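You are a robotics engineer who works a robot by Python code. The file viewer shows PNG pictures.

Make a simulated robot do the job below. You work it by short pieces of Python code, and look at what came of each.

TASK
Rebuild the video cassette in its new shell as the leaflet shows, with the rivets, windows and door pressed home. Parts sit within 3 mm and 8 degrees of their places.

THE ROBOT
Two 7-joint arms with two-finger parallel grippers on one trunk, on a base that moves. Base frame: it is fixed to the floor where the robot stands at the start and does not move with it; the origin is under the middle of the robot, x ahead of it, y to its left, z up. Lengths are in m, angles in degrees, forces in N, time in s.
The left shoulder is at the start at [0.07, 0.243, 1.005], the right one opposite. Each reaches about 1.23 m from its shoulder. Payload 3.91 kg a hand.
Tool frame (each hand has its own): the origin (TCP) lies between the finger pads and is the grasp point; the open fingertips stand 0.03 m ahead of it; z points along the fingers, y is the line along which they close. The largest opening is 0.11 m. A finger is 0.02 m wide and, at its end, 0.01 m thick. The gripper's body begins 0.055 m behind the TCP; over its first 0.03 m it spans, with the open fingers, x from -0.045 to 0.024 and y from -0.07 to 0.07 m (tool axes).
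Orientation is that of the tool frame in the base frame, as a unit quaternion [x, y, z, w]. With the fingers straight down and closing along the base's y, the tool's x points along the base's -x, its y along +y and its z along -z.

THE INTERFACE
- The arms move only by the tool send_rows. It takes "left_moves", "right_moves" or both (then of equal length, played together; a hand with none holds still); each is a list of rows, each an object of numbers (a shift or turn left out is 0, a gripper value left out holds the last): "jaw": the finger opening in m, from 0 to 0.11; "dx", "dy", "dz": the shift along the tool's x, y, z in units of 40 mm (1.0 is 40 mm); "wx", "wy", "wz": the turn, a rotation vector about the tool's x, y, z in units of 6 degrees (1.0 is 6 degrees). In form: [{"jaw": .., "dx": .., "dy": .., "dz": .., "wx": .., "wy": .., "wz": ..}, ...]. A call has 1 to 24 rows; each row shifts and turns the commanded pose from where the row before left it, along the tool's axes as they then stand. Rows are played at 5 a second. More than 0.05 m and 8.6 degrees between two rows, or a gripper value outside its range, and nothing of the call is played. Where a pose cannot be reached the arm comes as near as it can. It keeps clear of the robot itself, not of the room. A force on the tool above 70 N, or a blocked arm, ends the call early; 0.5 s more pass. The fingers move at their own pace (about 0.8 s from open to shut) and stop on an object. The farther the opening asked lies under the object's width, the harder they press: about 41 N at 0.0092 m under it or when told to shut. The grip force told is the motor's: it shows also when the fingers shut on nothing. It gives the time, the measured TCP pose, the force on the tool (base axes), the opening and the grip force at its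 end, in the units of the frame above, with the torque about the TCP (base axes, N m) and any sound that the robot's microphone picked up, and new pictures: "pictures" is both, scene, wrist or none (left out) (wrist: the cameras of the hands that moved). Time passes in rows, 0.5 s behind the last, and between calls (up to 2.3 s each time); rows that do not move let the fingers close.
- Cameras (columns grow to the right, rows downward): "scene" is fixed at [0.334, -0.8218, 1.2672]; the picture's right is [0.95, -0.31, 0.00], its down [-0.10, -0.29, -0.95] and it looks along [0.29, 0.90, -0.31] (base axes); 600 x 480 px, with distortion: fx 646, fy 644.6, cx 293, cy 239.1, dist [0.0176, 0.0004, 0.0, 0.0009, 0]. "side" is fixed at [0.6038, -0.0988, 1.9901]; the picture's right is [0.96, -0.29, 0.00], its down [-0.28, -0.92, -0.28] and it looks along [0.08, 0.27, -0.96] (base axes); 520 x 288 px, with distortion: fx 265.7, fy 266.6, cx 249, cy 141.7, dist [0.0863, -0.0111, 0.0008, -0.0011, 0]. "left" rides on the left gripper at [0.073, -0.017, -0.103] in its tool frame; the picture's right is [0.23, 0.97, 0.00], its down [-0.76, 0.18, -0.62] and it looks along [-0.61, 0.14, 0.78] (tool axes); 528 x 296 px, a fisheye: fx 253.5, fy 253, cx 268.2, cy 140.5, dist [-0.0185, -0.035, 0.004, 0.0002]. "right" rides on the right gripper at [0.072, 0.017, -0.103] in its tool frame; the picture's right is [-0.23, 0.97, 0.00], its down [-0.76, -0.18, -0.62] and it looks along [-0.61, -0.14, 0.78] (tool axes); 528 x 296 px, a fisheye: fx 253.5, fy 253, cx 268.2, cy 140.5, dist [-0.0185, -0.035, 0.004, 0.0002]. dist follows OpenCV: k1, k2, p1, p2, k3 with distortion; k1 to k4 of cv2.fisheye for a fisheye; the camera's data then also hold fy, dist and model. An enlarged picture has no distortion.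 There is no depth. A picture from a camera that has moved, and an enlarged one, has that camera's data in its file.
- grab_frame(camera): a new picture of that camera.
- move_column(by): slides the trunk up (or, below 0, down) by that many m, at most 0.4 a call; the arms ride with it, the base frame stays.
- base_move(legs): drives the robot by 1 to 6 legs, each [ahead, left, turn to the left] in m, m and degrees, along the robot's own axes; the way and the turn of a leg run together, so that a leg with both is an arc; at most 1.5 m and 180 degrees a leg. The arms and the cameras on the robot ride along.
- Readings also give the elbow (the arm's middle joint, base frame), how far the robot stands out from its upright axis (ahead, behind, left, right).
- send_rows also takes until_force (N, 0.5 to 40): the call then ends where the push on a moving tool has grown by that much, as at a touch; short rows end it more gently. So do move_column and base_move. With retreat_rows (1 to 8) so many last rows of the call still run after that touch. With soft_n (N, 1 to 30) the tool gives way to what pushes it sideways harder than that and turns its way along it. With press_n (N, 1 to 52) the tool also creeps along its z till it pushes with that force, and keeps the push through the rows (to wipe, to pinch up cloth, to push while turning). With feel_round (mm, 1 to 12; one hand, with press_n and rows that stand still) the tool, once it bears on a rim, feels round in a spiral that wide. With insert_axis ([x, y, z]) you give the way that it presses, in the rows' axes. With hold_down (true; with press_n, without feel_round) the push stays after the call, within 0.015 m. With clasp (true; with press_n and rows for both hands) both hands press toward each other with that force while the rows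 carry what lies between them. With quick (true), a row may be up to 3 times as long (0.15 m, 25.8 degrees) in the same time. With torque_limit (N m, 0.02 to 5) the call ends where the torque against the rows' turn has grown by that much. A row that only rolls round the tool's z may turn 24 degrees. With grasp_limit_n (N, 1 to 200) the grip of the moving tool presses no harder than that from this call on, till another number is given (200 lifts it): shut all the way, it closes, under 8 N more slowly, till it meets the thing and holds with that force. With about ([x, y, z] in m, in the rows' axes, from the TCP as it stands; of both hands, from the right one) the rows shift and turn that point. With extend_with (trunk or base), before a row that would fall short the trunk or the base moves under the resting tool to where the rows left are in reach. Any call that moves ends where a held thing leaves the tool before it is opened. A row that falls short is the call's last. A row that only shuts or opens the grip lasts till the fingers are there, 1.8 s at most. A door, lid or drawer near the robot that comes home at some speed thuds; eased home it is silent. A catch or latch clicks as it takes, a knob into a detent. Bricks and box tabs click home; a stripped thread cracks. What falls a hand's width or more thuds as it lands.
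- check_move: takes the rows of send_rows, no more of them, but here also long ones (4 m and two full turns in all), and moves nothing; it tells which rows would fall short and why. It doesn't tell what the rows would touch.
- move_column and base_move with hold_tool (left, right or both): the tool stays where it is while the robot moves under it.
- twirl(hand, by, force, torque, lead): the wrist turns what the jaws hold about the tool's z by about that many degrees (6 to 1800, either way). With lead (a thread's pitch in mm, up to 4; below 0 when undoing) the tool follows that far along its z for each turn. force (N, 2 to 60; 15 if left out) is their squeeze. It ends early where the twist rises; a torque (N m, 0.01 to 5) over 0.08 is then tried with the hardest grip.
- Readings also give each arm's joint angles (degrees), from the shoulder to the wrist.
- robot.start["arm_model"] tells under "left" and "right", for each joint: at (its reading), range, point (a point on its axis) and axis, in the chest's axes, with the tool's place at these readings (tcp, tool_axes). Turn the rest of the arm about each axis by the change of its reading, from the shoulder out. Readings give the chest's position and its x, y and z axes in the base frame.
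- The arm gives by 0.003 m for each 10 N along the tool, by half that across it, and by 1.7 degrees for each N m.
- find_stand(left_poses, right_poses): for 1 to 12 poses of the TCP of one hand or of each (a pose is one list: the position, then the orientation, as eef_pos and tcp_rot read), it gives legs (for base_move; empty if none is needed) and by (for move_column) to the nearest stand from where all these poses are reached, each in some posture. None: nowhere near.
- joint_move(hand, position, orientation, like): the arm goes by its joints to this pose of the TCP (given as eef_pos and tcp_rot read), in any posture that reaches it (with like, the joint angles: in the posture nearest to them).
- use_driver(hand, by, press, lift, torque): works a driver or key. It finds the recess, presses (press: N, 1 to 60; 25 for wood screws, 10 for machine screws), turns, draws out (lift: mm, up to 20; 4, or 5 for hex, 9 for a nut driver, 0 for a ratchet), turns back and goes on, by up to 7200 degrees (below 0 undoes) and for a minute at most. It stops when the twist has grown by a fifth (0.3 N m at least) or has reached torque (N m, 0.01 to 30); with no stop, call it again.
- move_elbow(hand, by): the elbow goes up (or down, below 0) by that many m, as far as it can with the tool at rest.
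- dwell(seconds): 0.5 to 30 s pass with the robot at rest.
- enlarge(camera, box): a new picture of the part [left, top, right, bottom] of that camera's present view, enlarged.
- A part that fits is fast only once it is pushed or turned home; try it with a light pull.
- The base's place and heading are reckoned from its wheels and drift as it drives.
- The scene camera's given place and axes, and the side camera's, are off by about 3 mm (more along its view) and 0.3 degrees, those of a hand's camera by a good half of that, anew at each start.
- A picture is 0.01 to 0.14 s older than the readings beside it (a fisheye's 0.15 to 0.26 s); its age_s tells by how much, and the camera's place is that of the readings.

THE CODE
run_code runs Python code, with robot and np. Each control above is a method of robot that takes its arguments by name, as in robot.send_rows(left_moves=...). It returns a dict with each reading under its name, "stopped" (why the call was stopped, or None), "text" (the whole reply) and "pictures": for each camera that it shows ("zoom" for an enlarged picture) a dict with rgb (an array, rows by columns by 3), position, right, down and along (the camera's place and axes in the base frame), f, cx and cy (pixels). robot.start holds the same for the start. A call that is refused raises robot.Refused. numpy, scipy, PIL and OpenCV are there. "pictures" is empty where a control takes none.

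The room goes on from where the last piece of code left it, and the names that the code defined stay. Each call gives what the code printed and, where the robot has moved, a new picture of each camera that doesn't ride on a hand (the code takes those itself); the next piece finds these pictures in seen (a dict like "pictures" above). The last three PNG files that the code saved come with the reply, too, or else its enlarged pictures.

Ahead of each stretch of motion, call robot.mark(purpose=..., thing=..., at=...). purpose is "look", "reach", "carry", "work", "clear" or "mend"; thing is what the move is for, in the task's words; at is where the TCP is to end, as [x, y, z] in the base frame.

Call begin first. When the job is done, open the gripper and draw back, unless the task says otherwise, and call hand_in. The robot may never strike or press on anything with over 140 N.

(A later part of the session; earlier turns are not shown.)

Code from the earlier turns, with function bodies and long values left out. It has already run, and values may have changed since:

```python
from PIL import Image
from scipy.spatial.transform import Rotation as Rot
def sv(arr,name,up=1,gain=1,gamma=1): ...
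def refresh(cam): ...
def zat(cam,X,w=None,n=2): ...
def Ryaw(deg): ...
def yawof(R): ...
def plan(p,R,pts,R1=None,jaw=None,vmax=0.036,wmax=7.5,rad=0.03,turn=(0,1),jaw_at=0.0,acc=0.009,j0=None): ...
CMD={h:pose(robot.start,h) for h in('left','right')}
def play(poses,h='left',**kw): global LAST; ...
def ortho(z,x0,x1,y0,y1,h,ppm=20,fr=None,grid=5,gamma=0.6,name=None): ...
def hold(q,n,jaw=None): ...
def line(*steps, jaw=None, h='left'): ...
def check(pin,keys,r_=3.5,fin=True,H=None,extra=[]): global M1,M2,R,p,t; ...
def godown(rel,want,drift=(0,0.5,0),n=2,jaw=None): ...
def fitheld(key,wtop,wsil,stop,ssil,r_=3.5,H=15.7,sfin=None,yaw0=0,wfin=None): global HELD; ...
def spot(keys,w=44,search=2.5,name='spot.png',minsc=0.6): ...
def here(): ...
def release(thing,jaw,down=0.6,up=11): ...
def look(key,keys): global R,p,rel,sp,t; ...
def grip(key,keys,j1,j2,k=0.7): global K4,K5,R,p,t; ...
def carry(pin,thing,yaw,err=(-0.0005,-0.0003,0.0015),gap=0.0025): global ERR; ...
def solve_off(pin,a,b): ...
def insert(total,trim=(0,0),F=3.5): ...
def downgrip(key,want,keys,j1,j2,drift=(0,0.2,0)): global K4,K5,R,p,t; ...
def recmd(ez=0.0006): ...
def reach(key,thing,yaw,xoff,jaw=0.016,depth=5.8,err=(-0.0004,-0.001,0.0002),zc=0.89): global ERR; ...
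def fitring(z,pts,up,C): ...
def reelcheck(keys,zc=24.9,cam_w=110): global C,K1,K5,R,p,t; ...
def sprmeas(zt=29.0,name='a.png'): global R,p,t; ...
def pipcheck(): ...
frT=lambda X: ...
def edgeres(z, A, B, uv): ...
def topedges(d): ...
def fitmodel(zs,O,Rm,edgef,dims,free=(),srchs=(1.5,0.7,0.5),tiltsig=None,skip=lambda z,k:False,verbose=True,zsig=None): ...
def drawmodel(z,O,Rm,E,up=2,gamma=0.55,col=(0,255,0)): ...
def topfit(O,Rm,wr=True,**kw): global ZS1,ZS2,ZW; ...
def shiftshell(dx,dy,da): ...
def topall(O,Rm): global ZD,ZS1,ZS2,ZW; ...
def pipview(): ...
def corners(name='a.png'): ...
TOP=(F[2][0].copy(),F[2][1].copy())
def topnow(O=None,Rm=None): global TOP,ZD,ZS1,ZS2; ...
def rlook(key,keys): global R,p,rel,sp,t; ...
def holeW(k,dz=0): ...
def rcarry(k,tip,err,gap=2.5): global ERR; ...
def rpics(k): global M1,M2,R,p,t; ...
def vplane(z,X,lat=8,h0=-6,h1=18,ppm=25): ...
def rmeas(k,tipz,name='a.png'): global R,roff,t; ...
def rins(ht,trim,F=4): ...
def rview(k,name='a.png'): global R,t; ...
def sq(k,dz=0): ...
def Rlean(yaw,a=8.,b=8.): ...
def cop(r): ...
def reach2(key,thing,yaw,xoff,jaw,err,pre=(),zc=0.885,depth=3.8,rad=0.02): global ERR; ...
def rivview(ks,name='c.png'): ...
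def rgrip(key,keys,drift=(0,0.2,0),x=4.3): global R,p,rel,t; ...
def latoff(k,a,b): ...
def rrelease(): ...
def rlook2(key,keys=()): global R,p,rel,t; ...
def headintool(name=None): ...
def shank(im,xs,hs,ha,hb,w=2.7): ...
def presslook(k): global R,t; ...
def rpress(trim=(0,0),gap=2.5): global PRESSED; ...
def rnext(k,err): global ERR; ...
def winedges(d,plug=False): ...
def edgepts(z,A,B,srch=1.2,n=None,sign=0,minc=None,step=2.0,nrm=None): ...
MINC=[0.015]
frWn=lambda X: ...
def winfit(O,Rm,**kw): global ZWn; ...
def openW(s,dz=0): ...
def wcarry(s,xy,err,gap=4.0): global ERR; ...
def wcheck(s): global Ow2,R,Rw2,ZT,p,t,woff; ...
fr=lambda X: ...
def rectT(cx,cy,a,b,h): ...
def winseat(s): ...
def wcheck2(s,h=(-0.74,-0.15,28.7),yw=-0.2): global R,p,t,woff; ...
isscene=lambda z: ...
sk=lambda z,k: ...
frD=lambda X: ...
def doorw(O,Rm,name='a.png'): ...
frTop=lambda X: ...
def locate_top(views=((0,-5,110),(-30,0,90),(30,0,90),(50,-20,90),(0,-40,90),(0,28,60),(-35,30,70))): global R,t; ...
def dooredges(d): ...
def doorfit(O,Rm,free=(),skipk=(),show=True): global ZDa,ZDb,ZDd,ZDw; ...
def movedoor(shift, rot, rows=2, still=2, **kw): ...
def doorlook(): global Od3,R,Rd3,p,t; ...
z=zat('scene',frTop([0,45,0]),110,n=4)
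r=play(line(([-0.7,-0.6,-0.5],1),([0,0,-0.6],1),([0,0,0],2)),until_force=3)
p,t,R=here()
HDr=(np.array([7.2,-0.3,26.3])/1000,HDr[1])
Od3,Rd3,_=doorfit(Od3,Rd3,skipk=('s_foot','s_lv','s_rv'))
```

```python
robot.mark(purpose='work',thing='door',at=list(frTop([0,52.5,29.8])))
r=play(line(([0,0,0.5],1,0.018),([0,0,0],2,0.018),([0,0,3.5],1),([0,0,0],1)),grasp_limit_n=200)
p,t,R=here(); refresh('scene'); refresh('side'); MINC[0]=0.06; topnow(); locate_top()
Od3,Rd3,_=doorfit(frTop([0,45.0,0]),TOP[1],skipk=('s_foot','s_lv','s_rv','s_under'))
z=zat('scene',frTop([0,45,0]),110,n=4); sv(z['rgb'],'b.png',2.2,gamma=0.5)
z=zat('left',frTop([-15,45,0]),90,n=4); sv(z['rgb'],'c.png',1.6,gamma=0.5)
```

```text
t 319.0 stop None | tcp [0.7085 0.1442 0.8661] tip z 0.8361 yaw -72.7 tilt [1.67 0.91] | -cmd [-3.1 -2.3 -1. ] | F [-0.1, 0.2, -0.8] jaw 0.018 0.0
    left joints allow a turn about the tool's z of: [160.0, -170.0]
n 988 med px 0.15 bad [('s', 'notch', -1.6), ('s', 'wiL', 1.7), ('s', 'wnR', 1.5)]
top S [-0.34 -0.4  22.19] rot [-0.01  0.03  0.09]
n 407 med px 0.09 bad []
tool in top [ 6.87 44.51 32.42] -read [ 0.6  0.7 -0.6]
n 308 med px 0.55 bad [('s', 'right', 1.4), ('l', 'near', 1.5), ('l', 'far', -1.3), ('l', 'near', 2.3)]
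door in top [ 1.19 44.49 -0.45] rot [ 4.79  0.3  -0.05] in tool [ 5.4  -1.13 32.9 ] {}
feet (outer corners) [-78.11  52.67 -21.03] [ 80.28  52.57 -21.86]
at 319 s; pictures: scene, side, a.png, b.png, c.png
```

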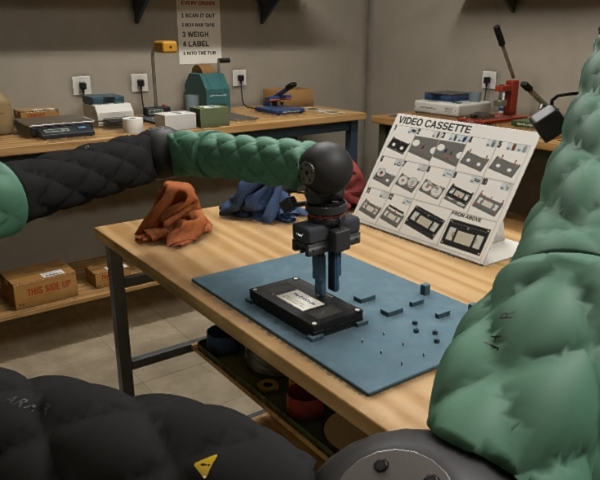

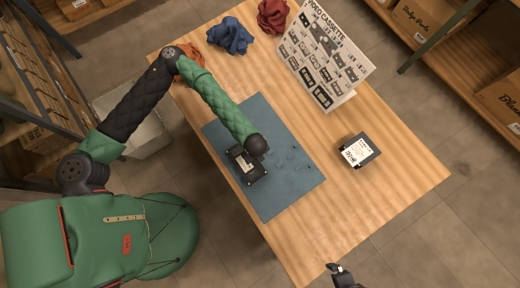

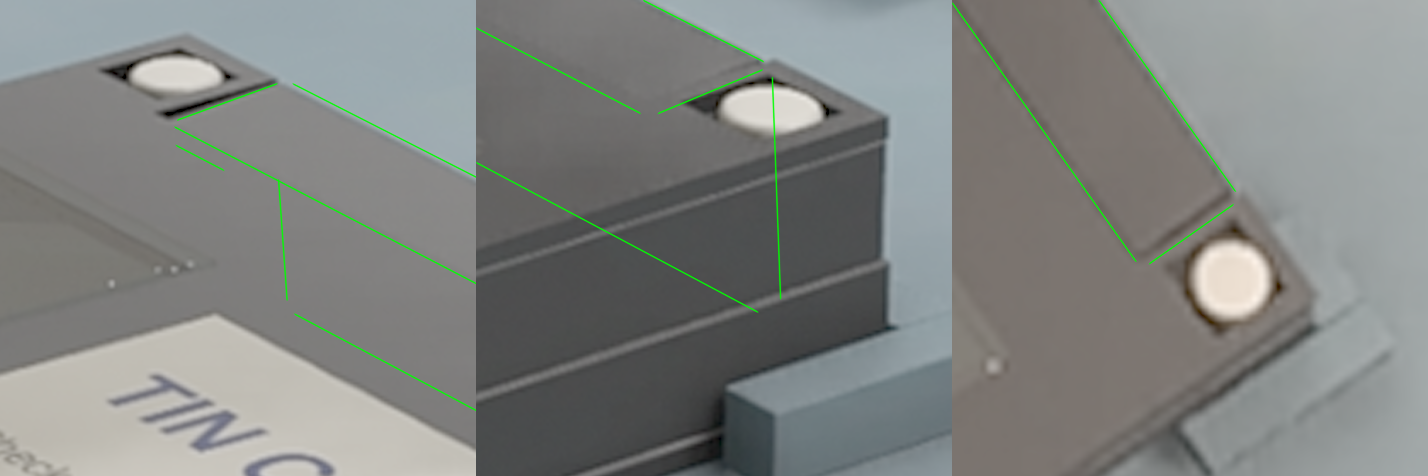

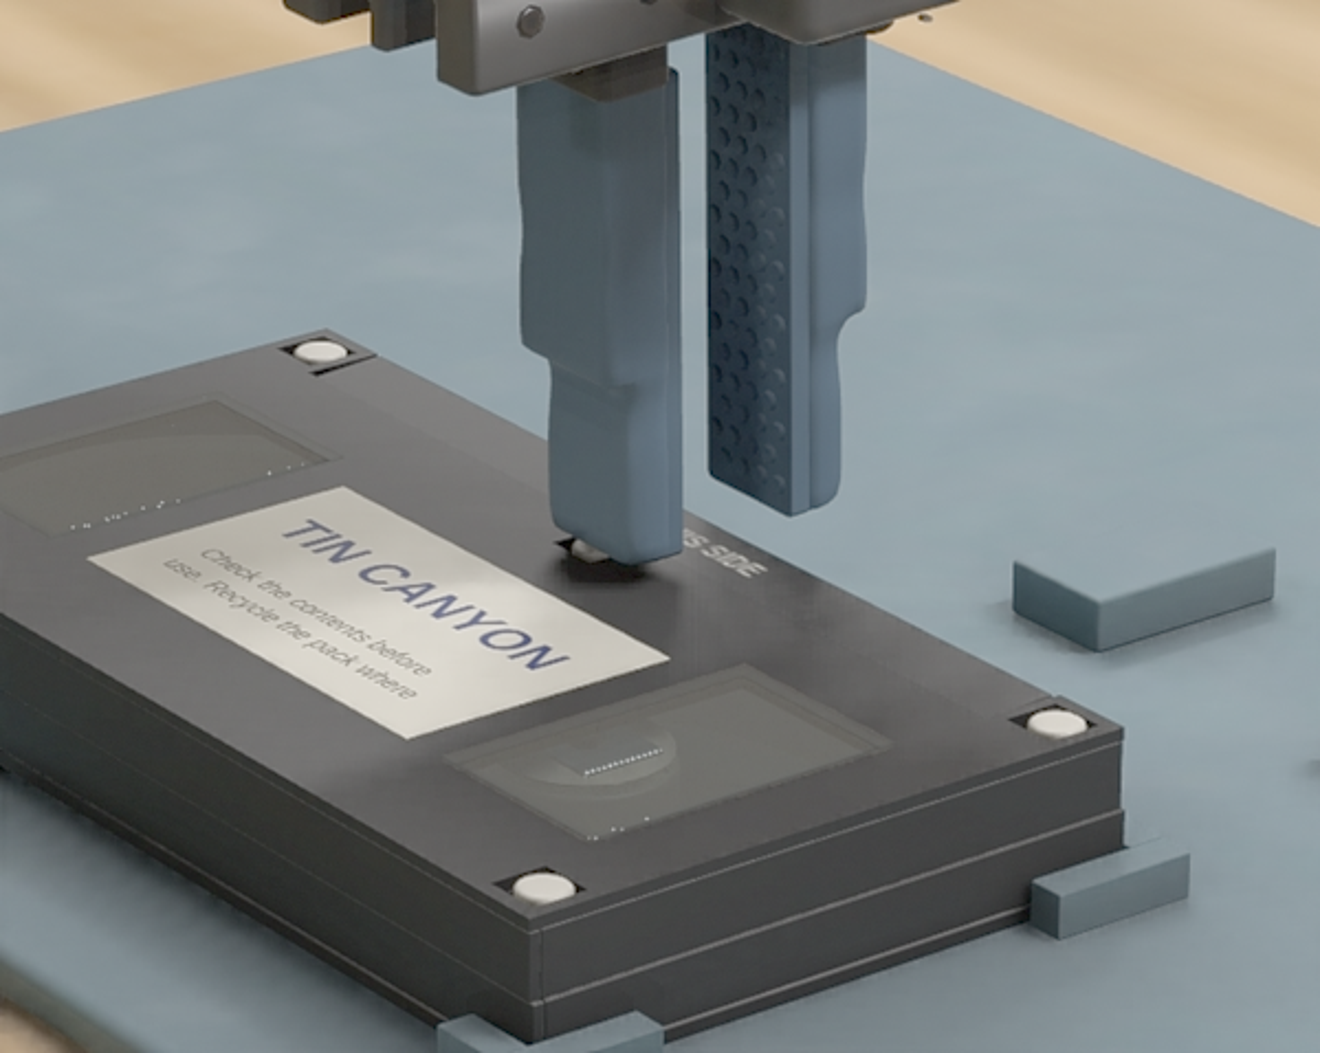

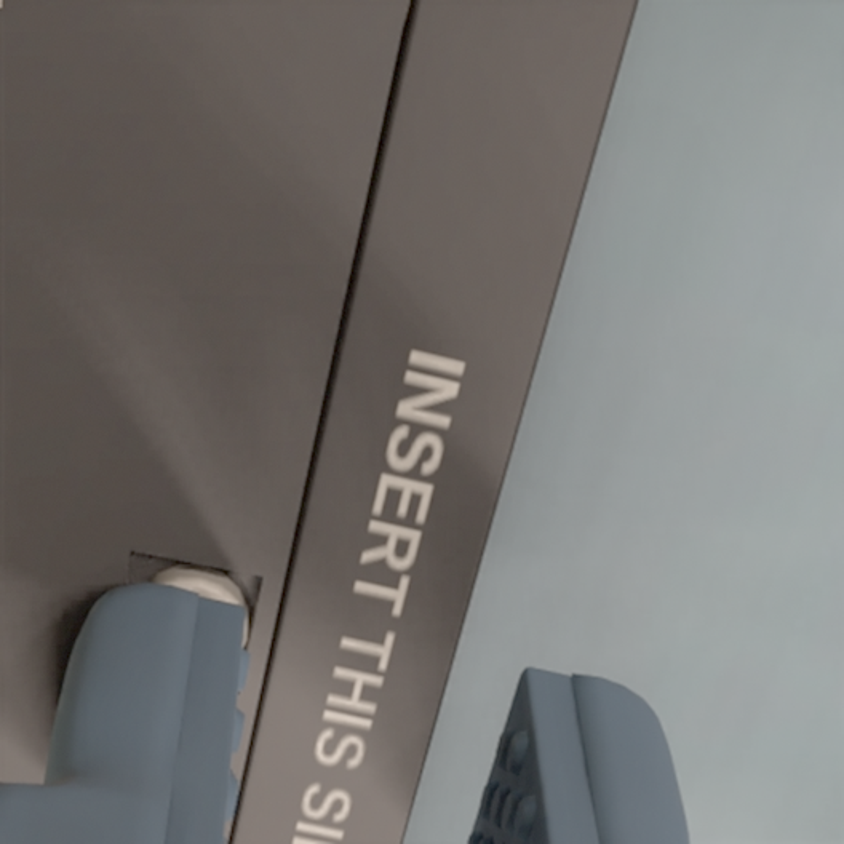

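```python
c0,R0=CMD['left']; err=t-c0; print(err*1000)
Rt=Ryaw(yawof(R0)); e=frTop([0,52.3,29.8+3.5])-err
q=plan(c0,R0,[(c0+e)/2+[0,0,0.001],e],Rt,vmax=0.006,acc=0.004,rad=0.004,jaw=0.0)
r=play(q+hold(q[-1],2))
p,t,R=here(); locate_top()
z=zat('left',frTop([-10,48,0]),70,n=2); sv(z['rgb'],'c.png',1.4,gamma=0.5)
```

```text
[-2.4964 -1.6107 -1.6343]
t 320.1 stop None | tcp [0.7142 0.154  0.8677] tip z 0.8377 yaw -72.8 tilt [0.36 0.3 ] | -cmd [-2.8 -1.4 -0.3] | F [0.3, -1.4, -0.8] jaw 0.0002 30.4
    left joints allow a turn about the tool's z of: [160.0, -180.0]
n 489 med px 0.09 bad []
tool in top [-0.21 51.89 35.13] -read [-0.2 -0.2  0.5]
at 320 s; pictures: scene, side, c.png
```

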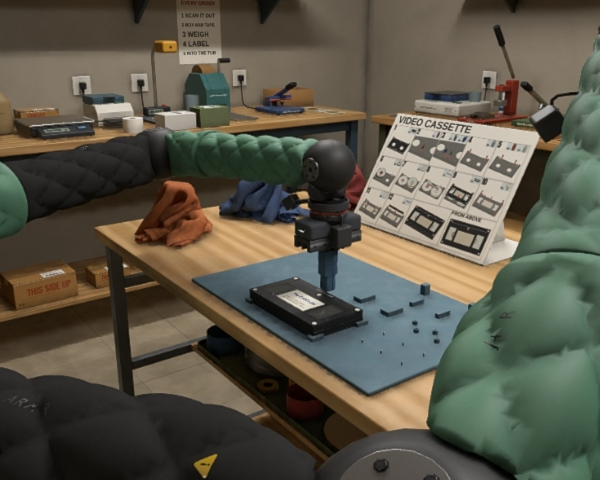

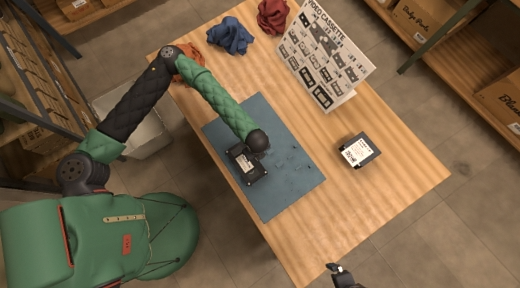

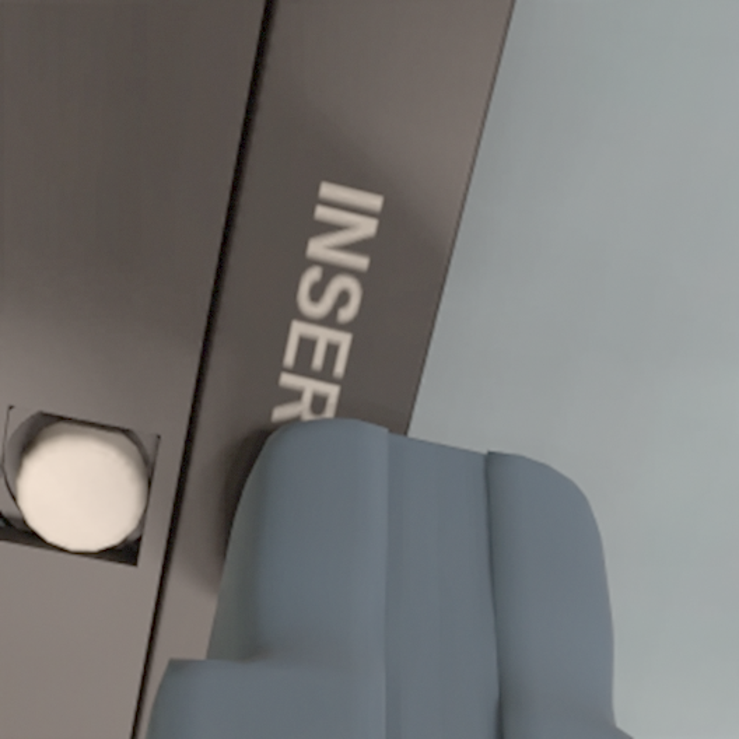

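```python
r=play(line(([0,-0.2,-4.5],2),([0,0,-15],8)),until_force=28)
if r['stopped']: recmd(0.0)
PRESSED=not r['stopped']; ok='snap' in r['text']; print(ok)
p,t,R=here(); refresh('scene'); refresh('side')
z=zat('scene',frTop([0,45,0]),110,n=4); sv(z['rgb'],'b.png',2.2,gamma=0.5)
z=zat('left',frTop([-15,45,0]),90,n=4); sv(z['rgb'],'c.png',1.6,gamma=0.5)
```

```text
t 322.8 stop stopped in row 10 (left hand): the force on the tool changed by as much as was asked; the commanded pose now lies on the row's line, as far along as the tool got | tcp [0.7173 0.1543 0.8639] tip z 0.8339 yaw -72.6 tilt [0.55 0.17] | -cmd [ 0.5 -1.  15.4] | F [2.3, -1.1, 2.3] jaw 0.0002 30.4
    left joints allow a turn about the tool's z of: [160.0, -180.0]
    heard: snap
    stopped in row 10 (left hand): the force on the tool changed by as much as was asked; the commanded pose now lies on the row's line, as far along as the tool got
True
at 323 s; pictures: scene, side, b.png, c.png
```

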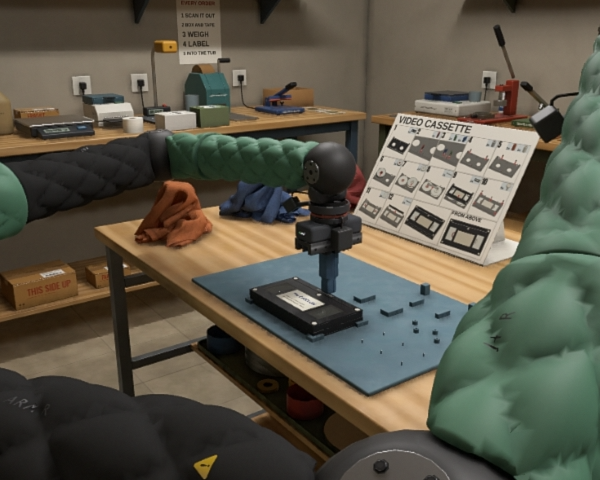

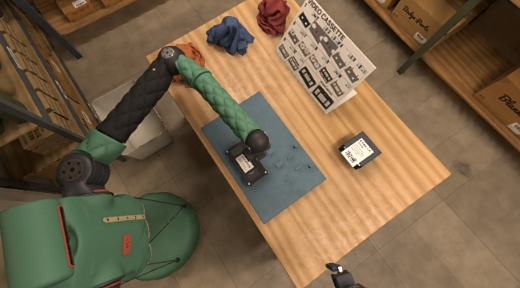

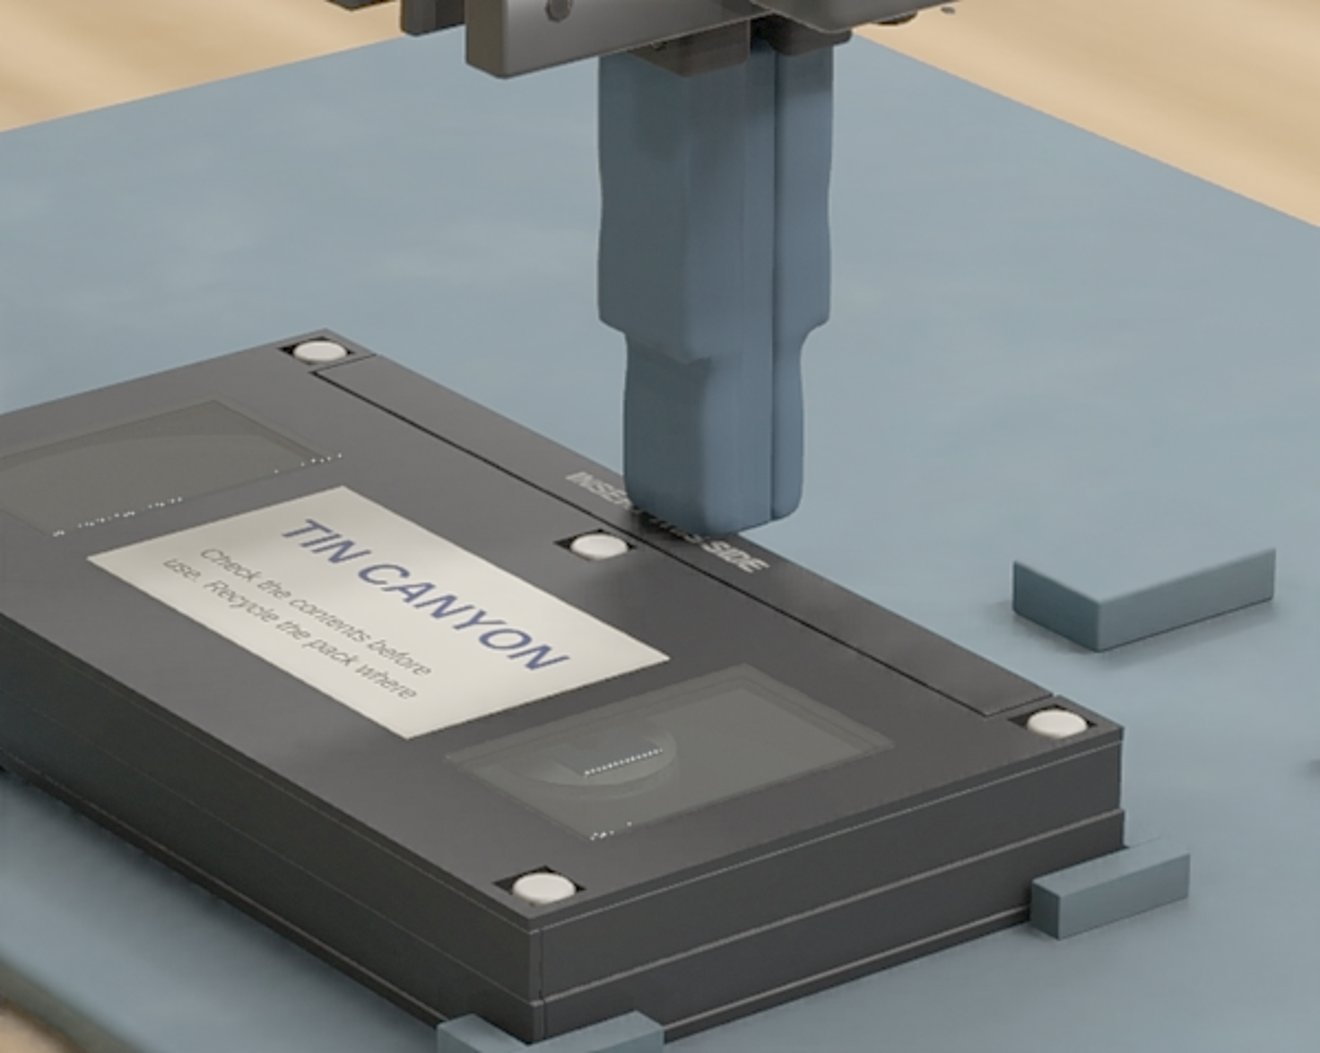

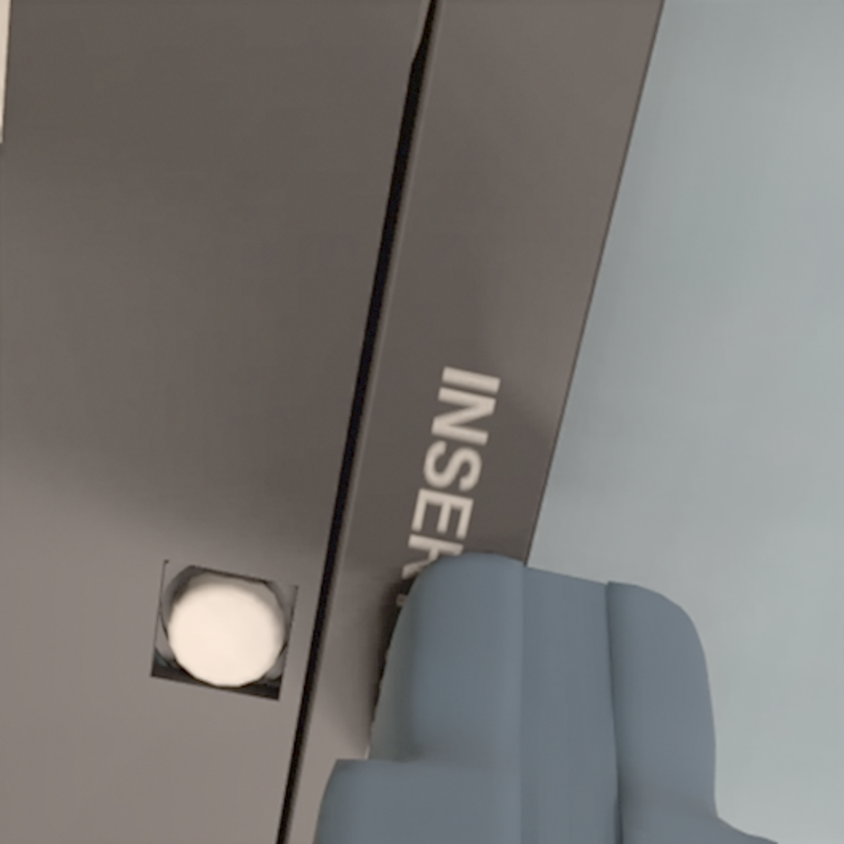

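```python
c0,R0=CMD['left']; e=np.array([0.69,0.33,1.0])
robot.mark(purpose='clear',thing='video cassette',at=list(e))
q=plan(c0,R0,[[c0[0],c0[1],0.93],e],R0,jaw=0.11,jaw_at=0.1,vmax=0.032,acc=0.007,rad=0.04)
r=play(q)
refresh('scene'); refresh('side'); MINC[0]=0.06; topnow()
z=zat('scene',frTop([0,0,-8]),130,n=6); sv(z['rgb'],'a.png',2.3,gamma=0.5)
z=zat('side',frTop([0,0,0]),100,n=8); Image.fromarray(ortho(z,-105,105,-62,62,0,ppm=6,fr=frTop,grid=0,gamma=0.6)).save('b.png')
```

```text
t 326.2 stop None | tcp [0.6853 0.3256 0.9985] tip z 0.9685 yaw -72.6 tilt [0.46 0.23] | -cmd [-4.7 -4.4 -1.5] | F [0.4, -0.1, 0.7] jaw 0.11 0.1
    left joints allow a turn about the tool's z of: [150.0, -190.0]
n 1144 med px 0.19 bad [('s', 'woR', 1.4), ('s', 'wnR', 2.4), ('s', 'notch', -2.1), ('s', 'woR', 1.4), ('s', 'wnR', 2.4), ('s', 'notch', -1.8), ('s', 'earinL', 1.4), ('s', 'wiL', 1.6)]
top S [-0.43 -0.36 22.14] rot [0.02 0.02 0.12]
at 326 s; pictures: scene, side, a.png, b.png
```

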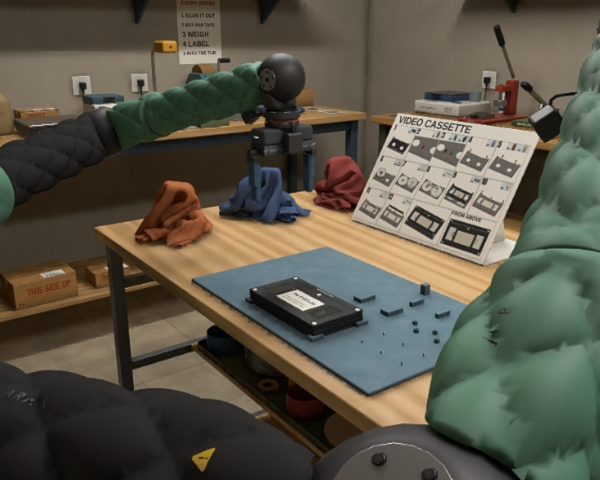

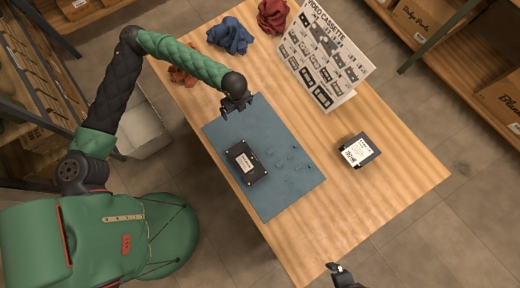

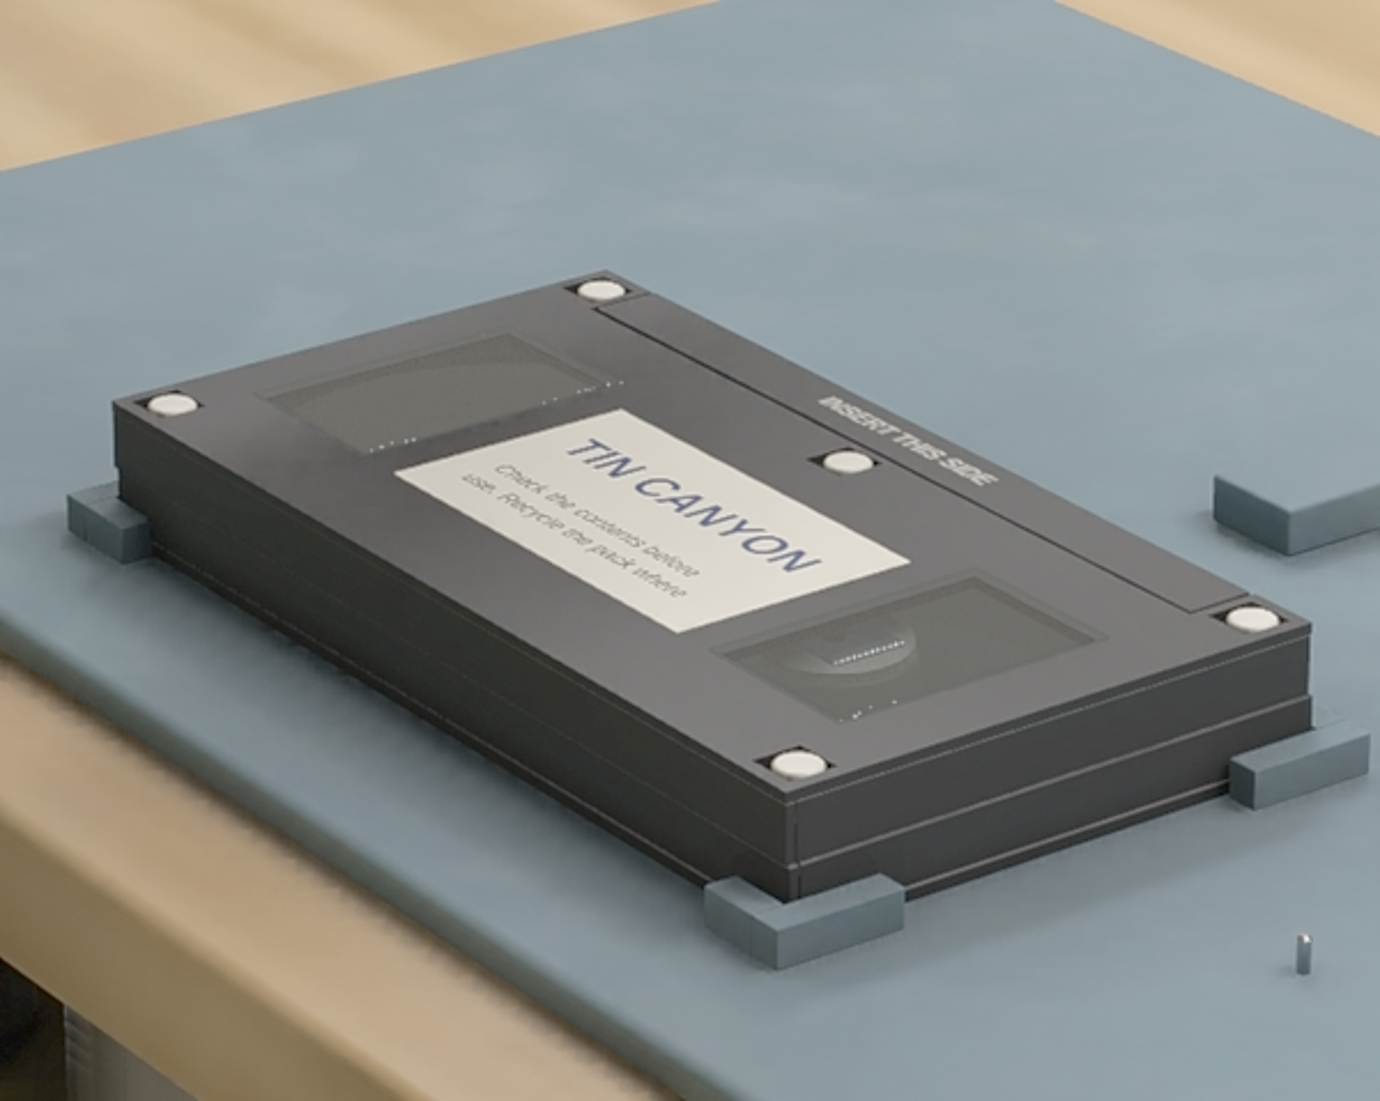

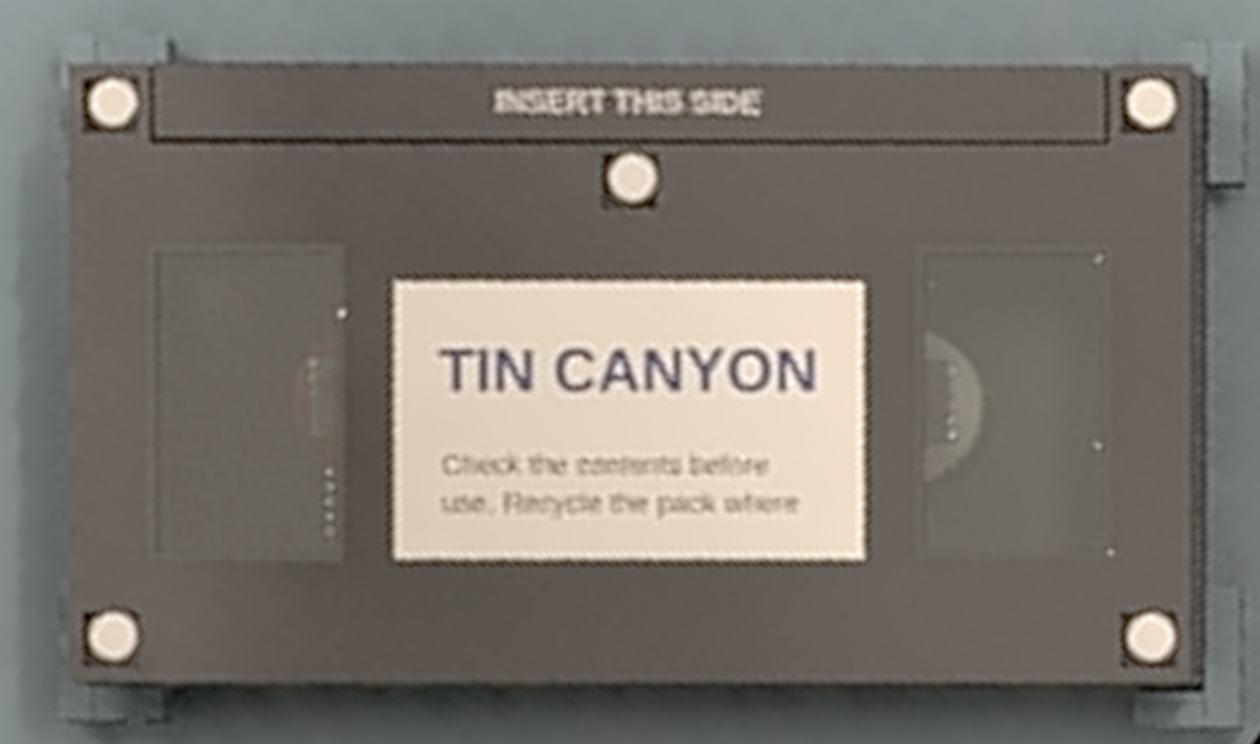

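Request:
hand_in()

```text
Handed in.
```

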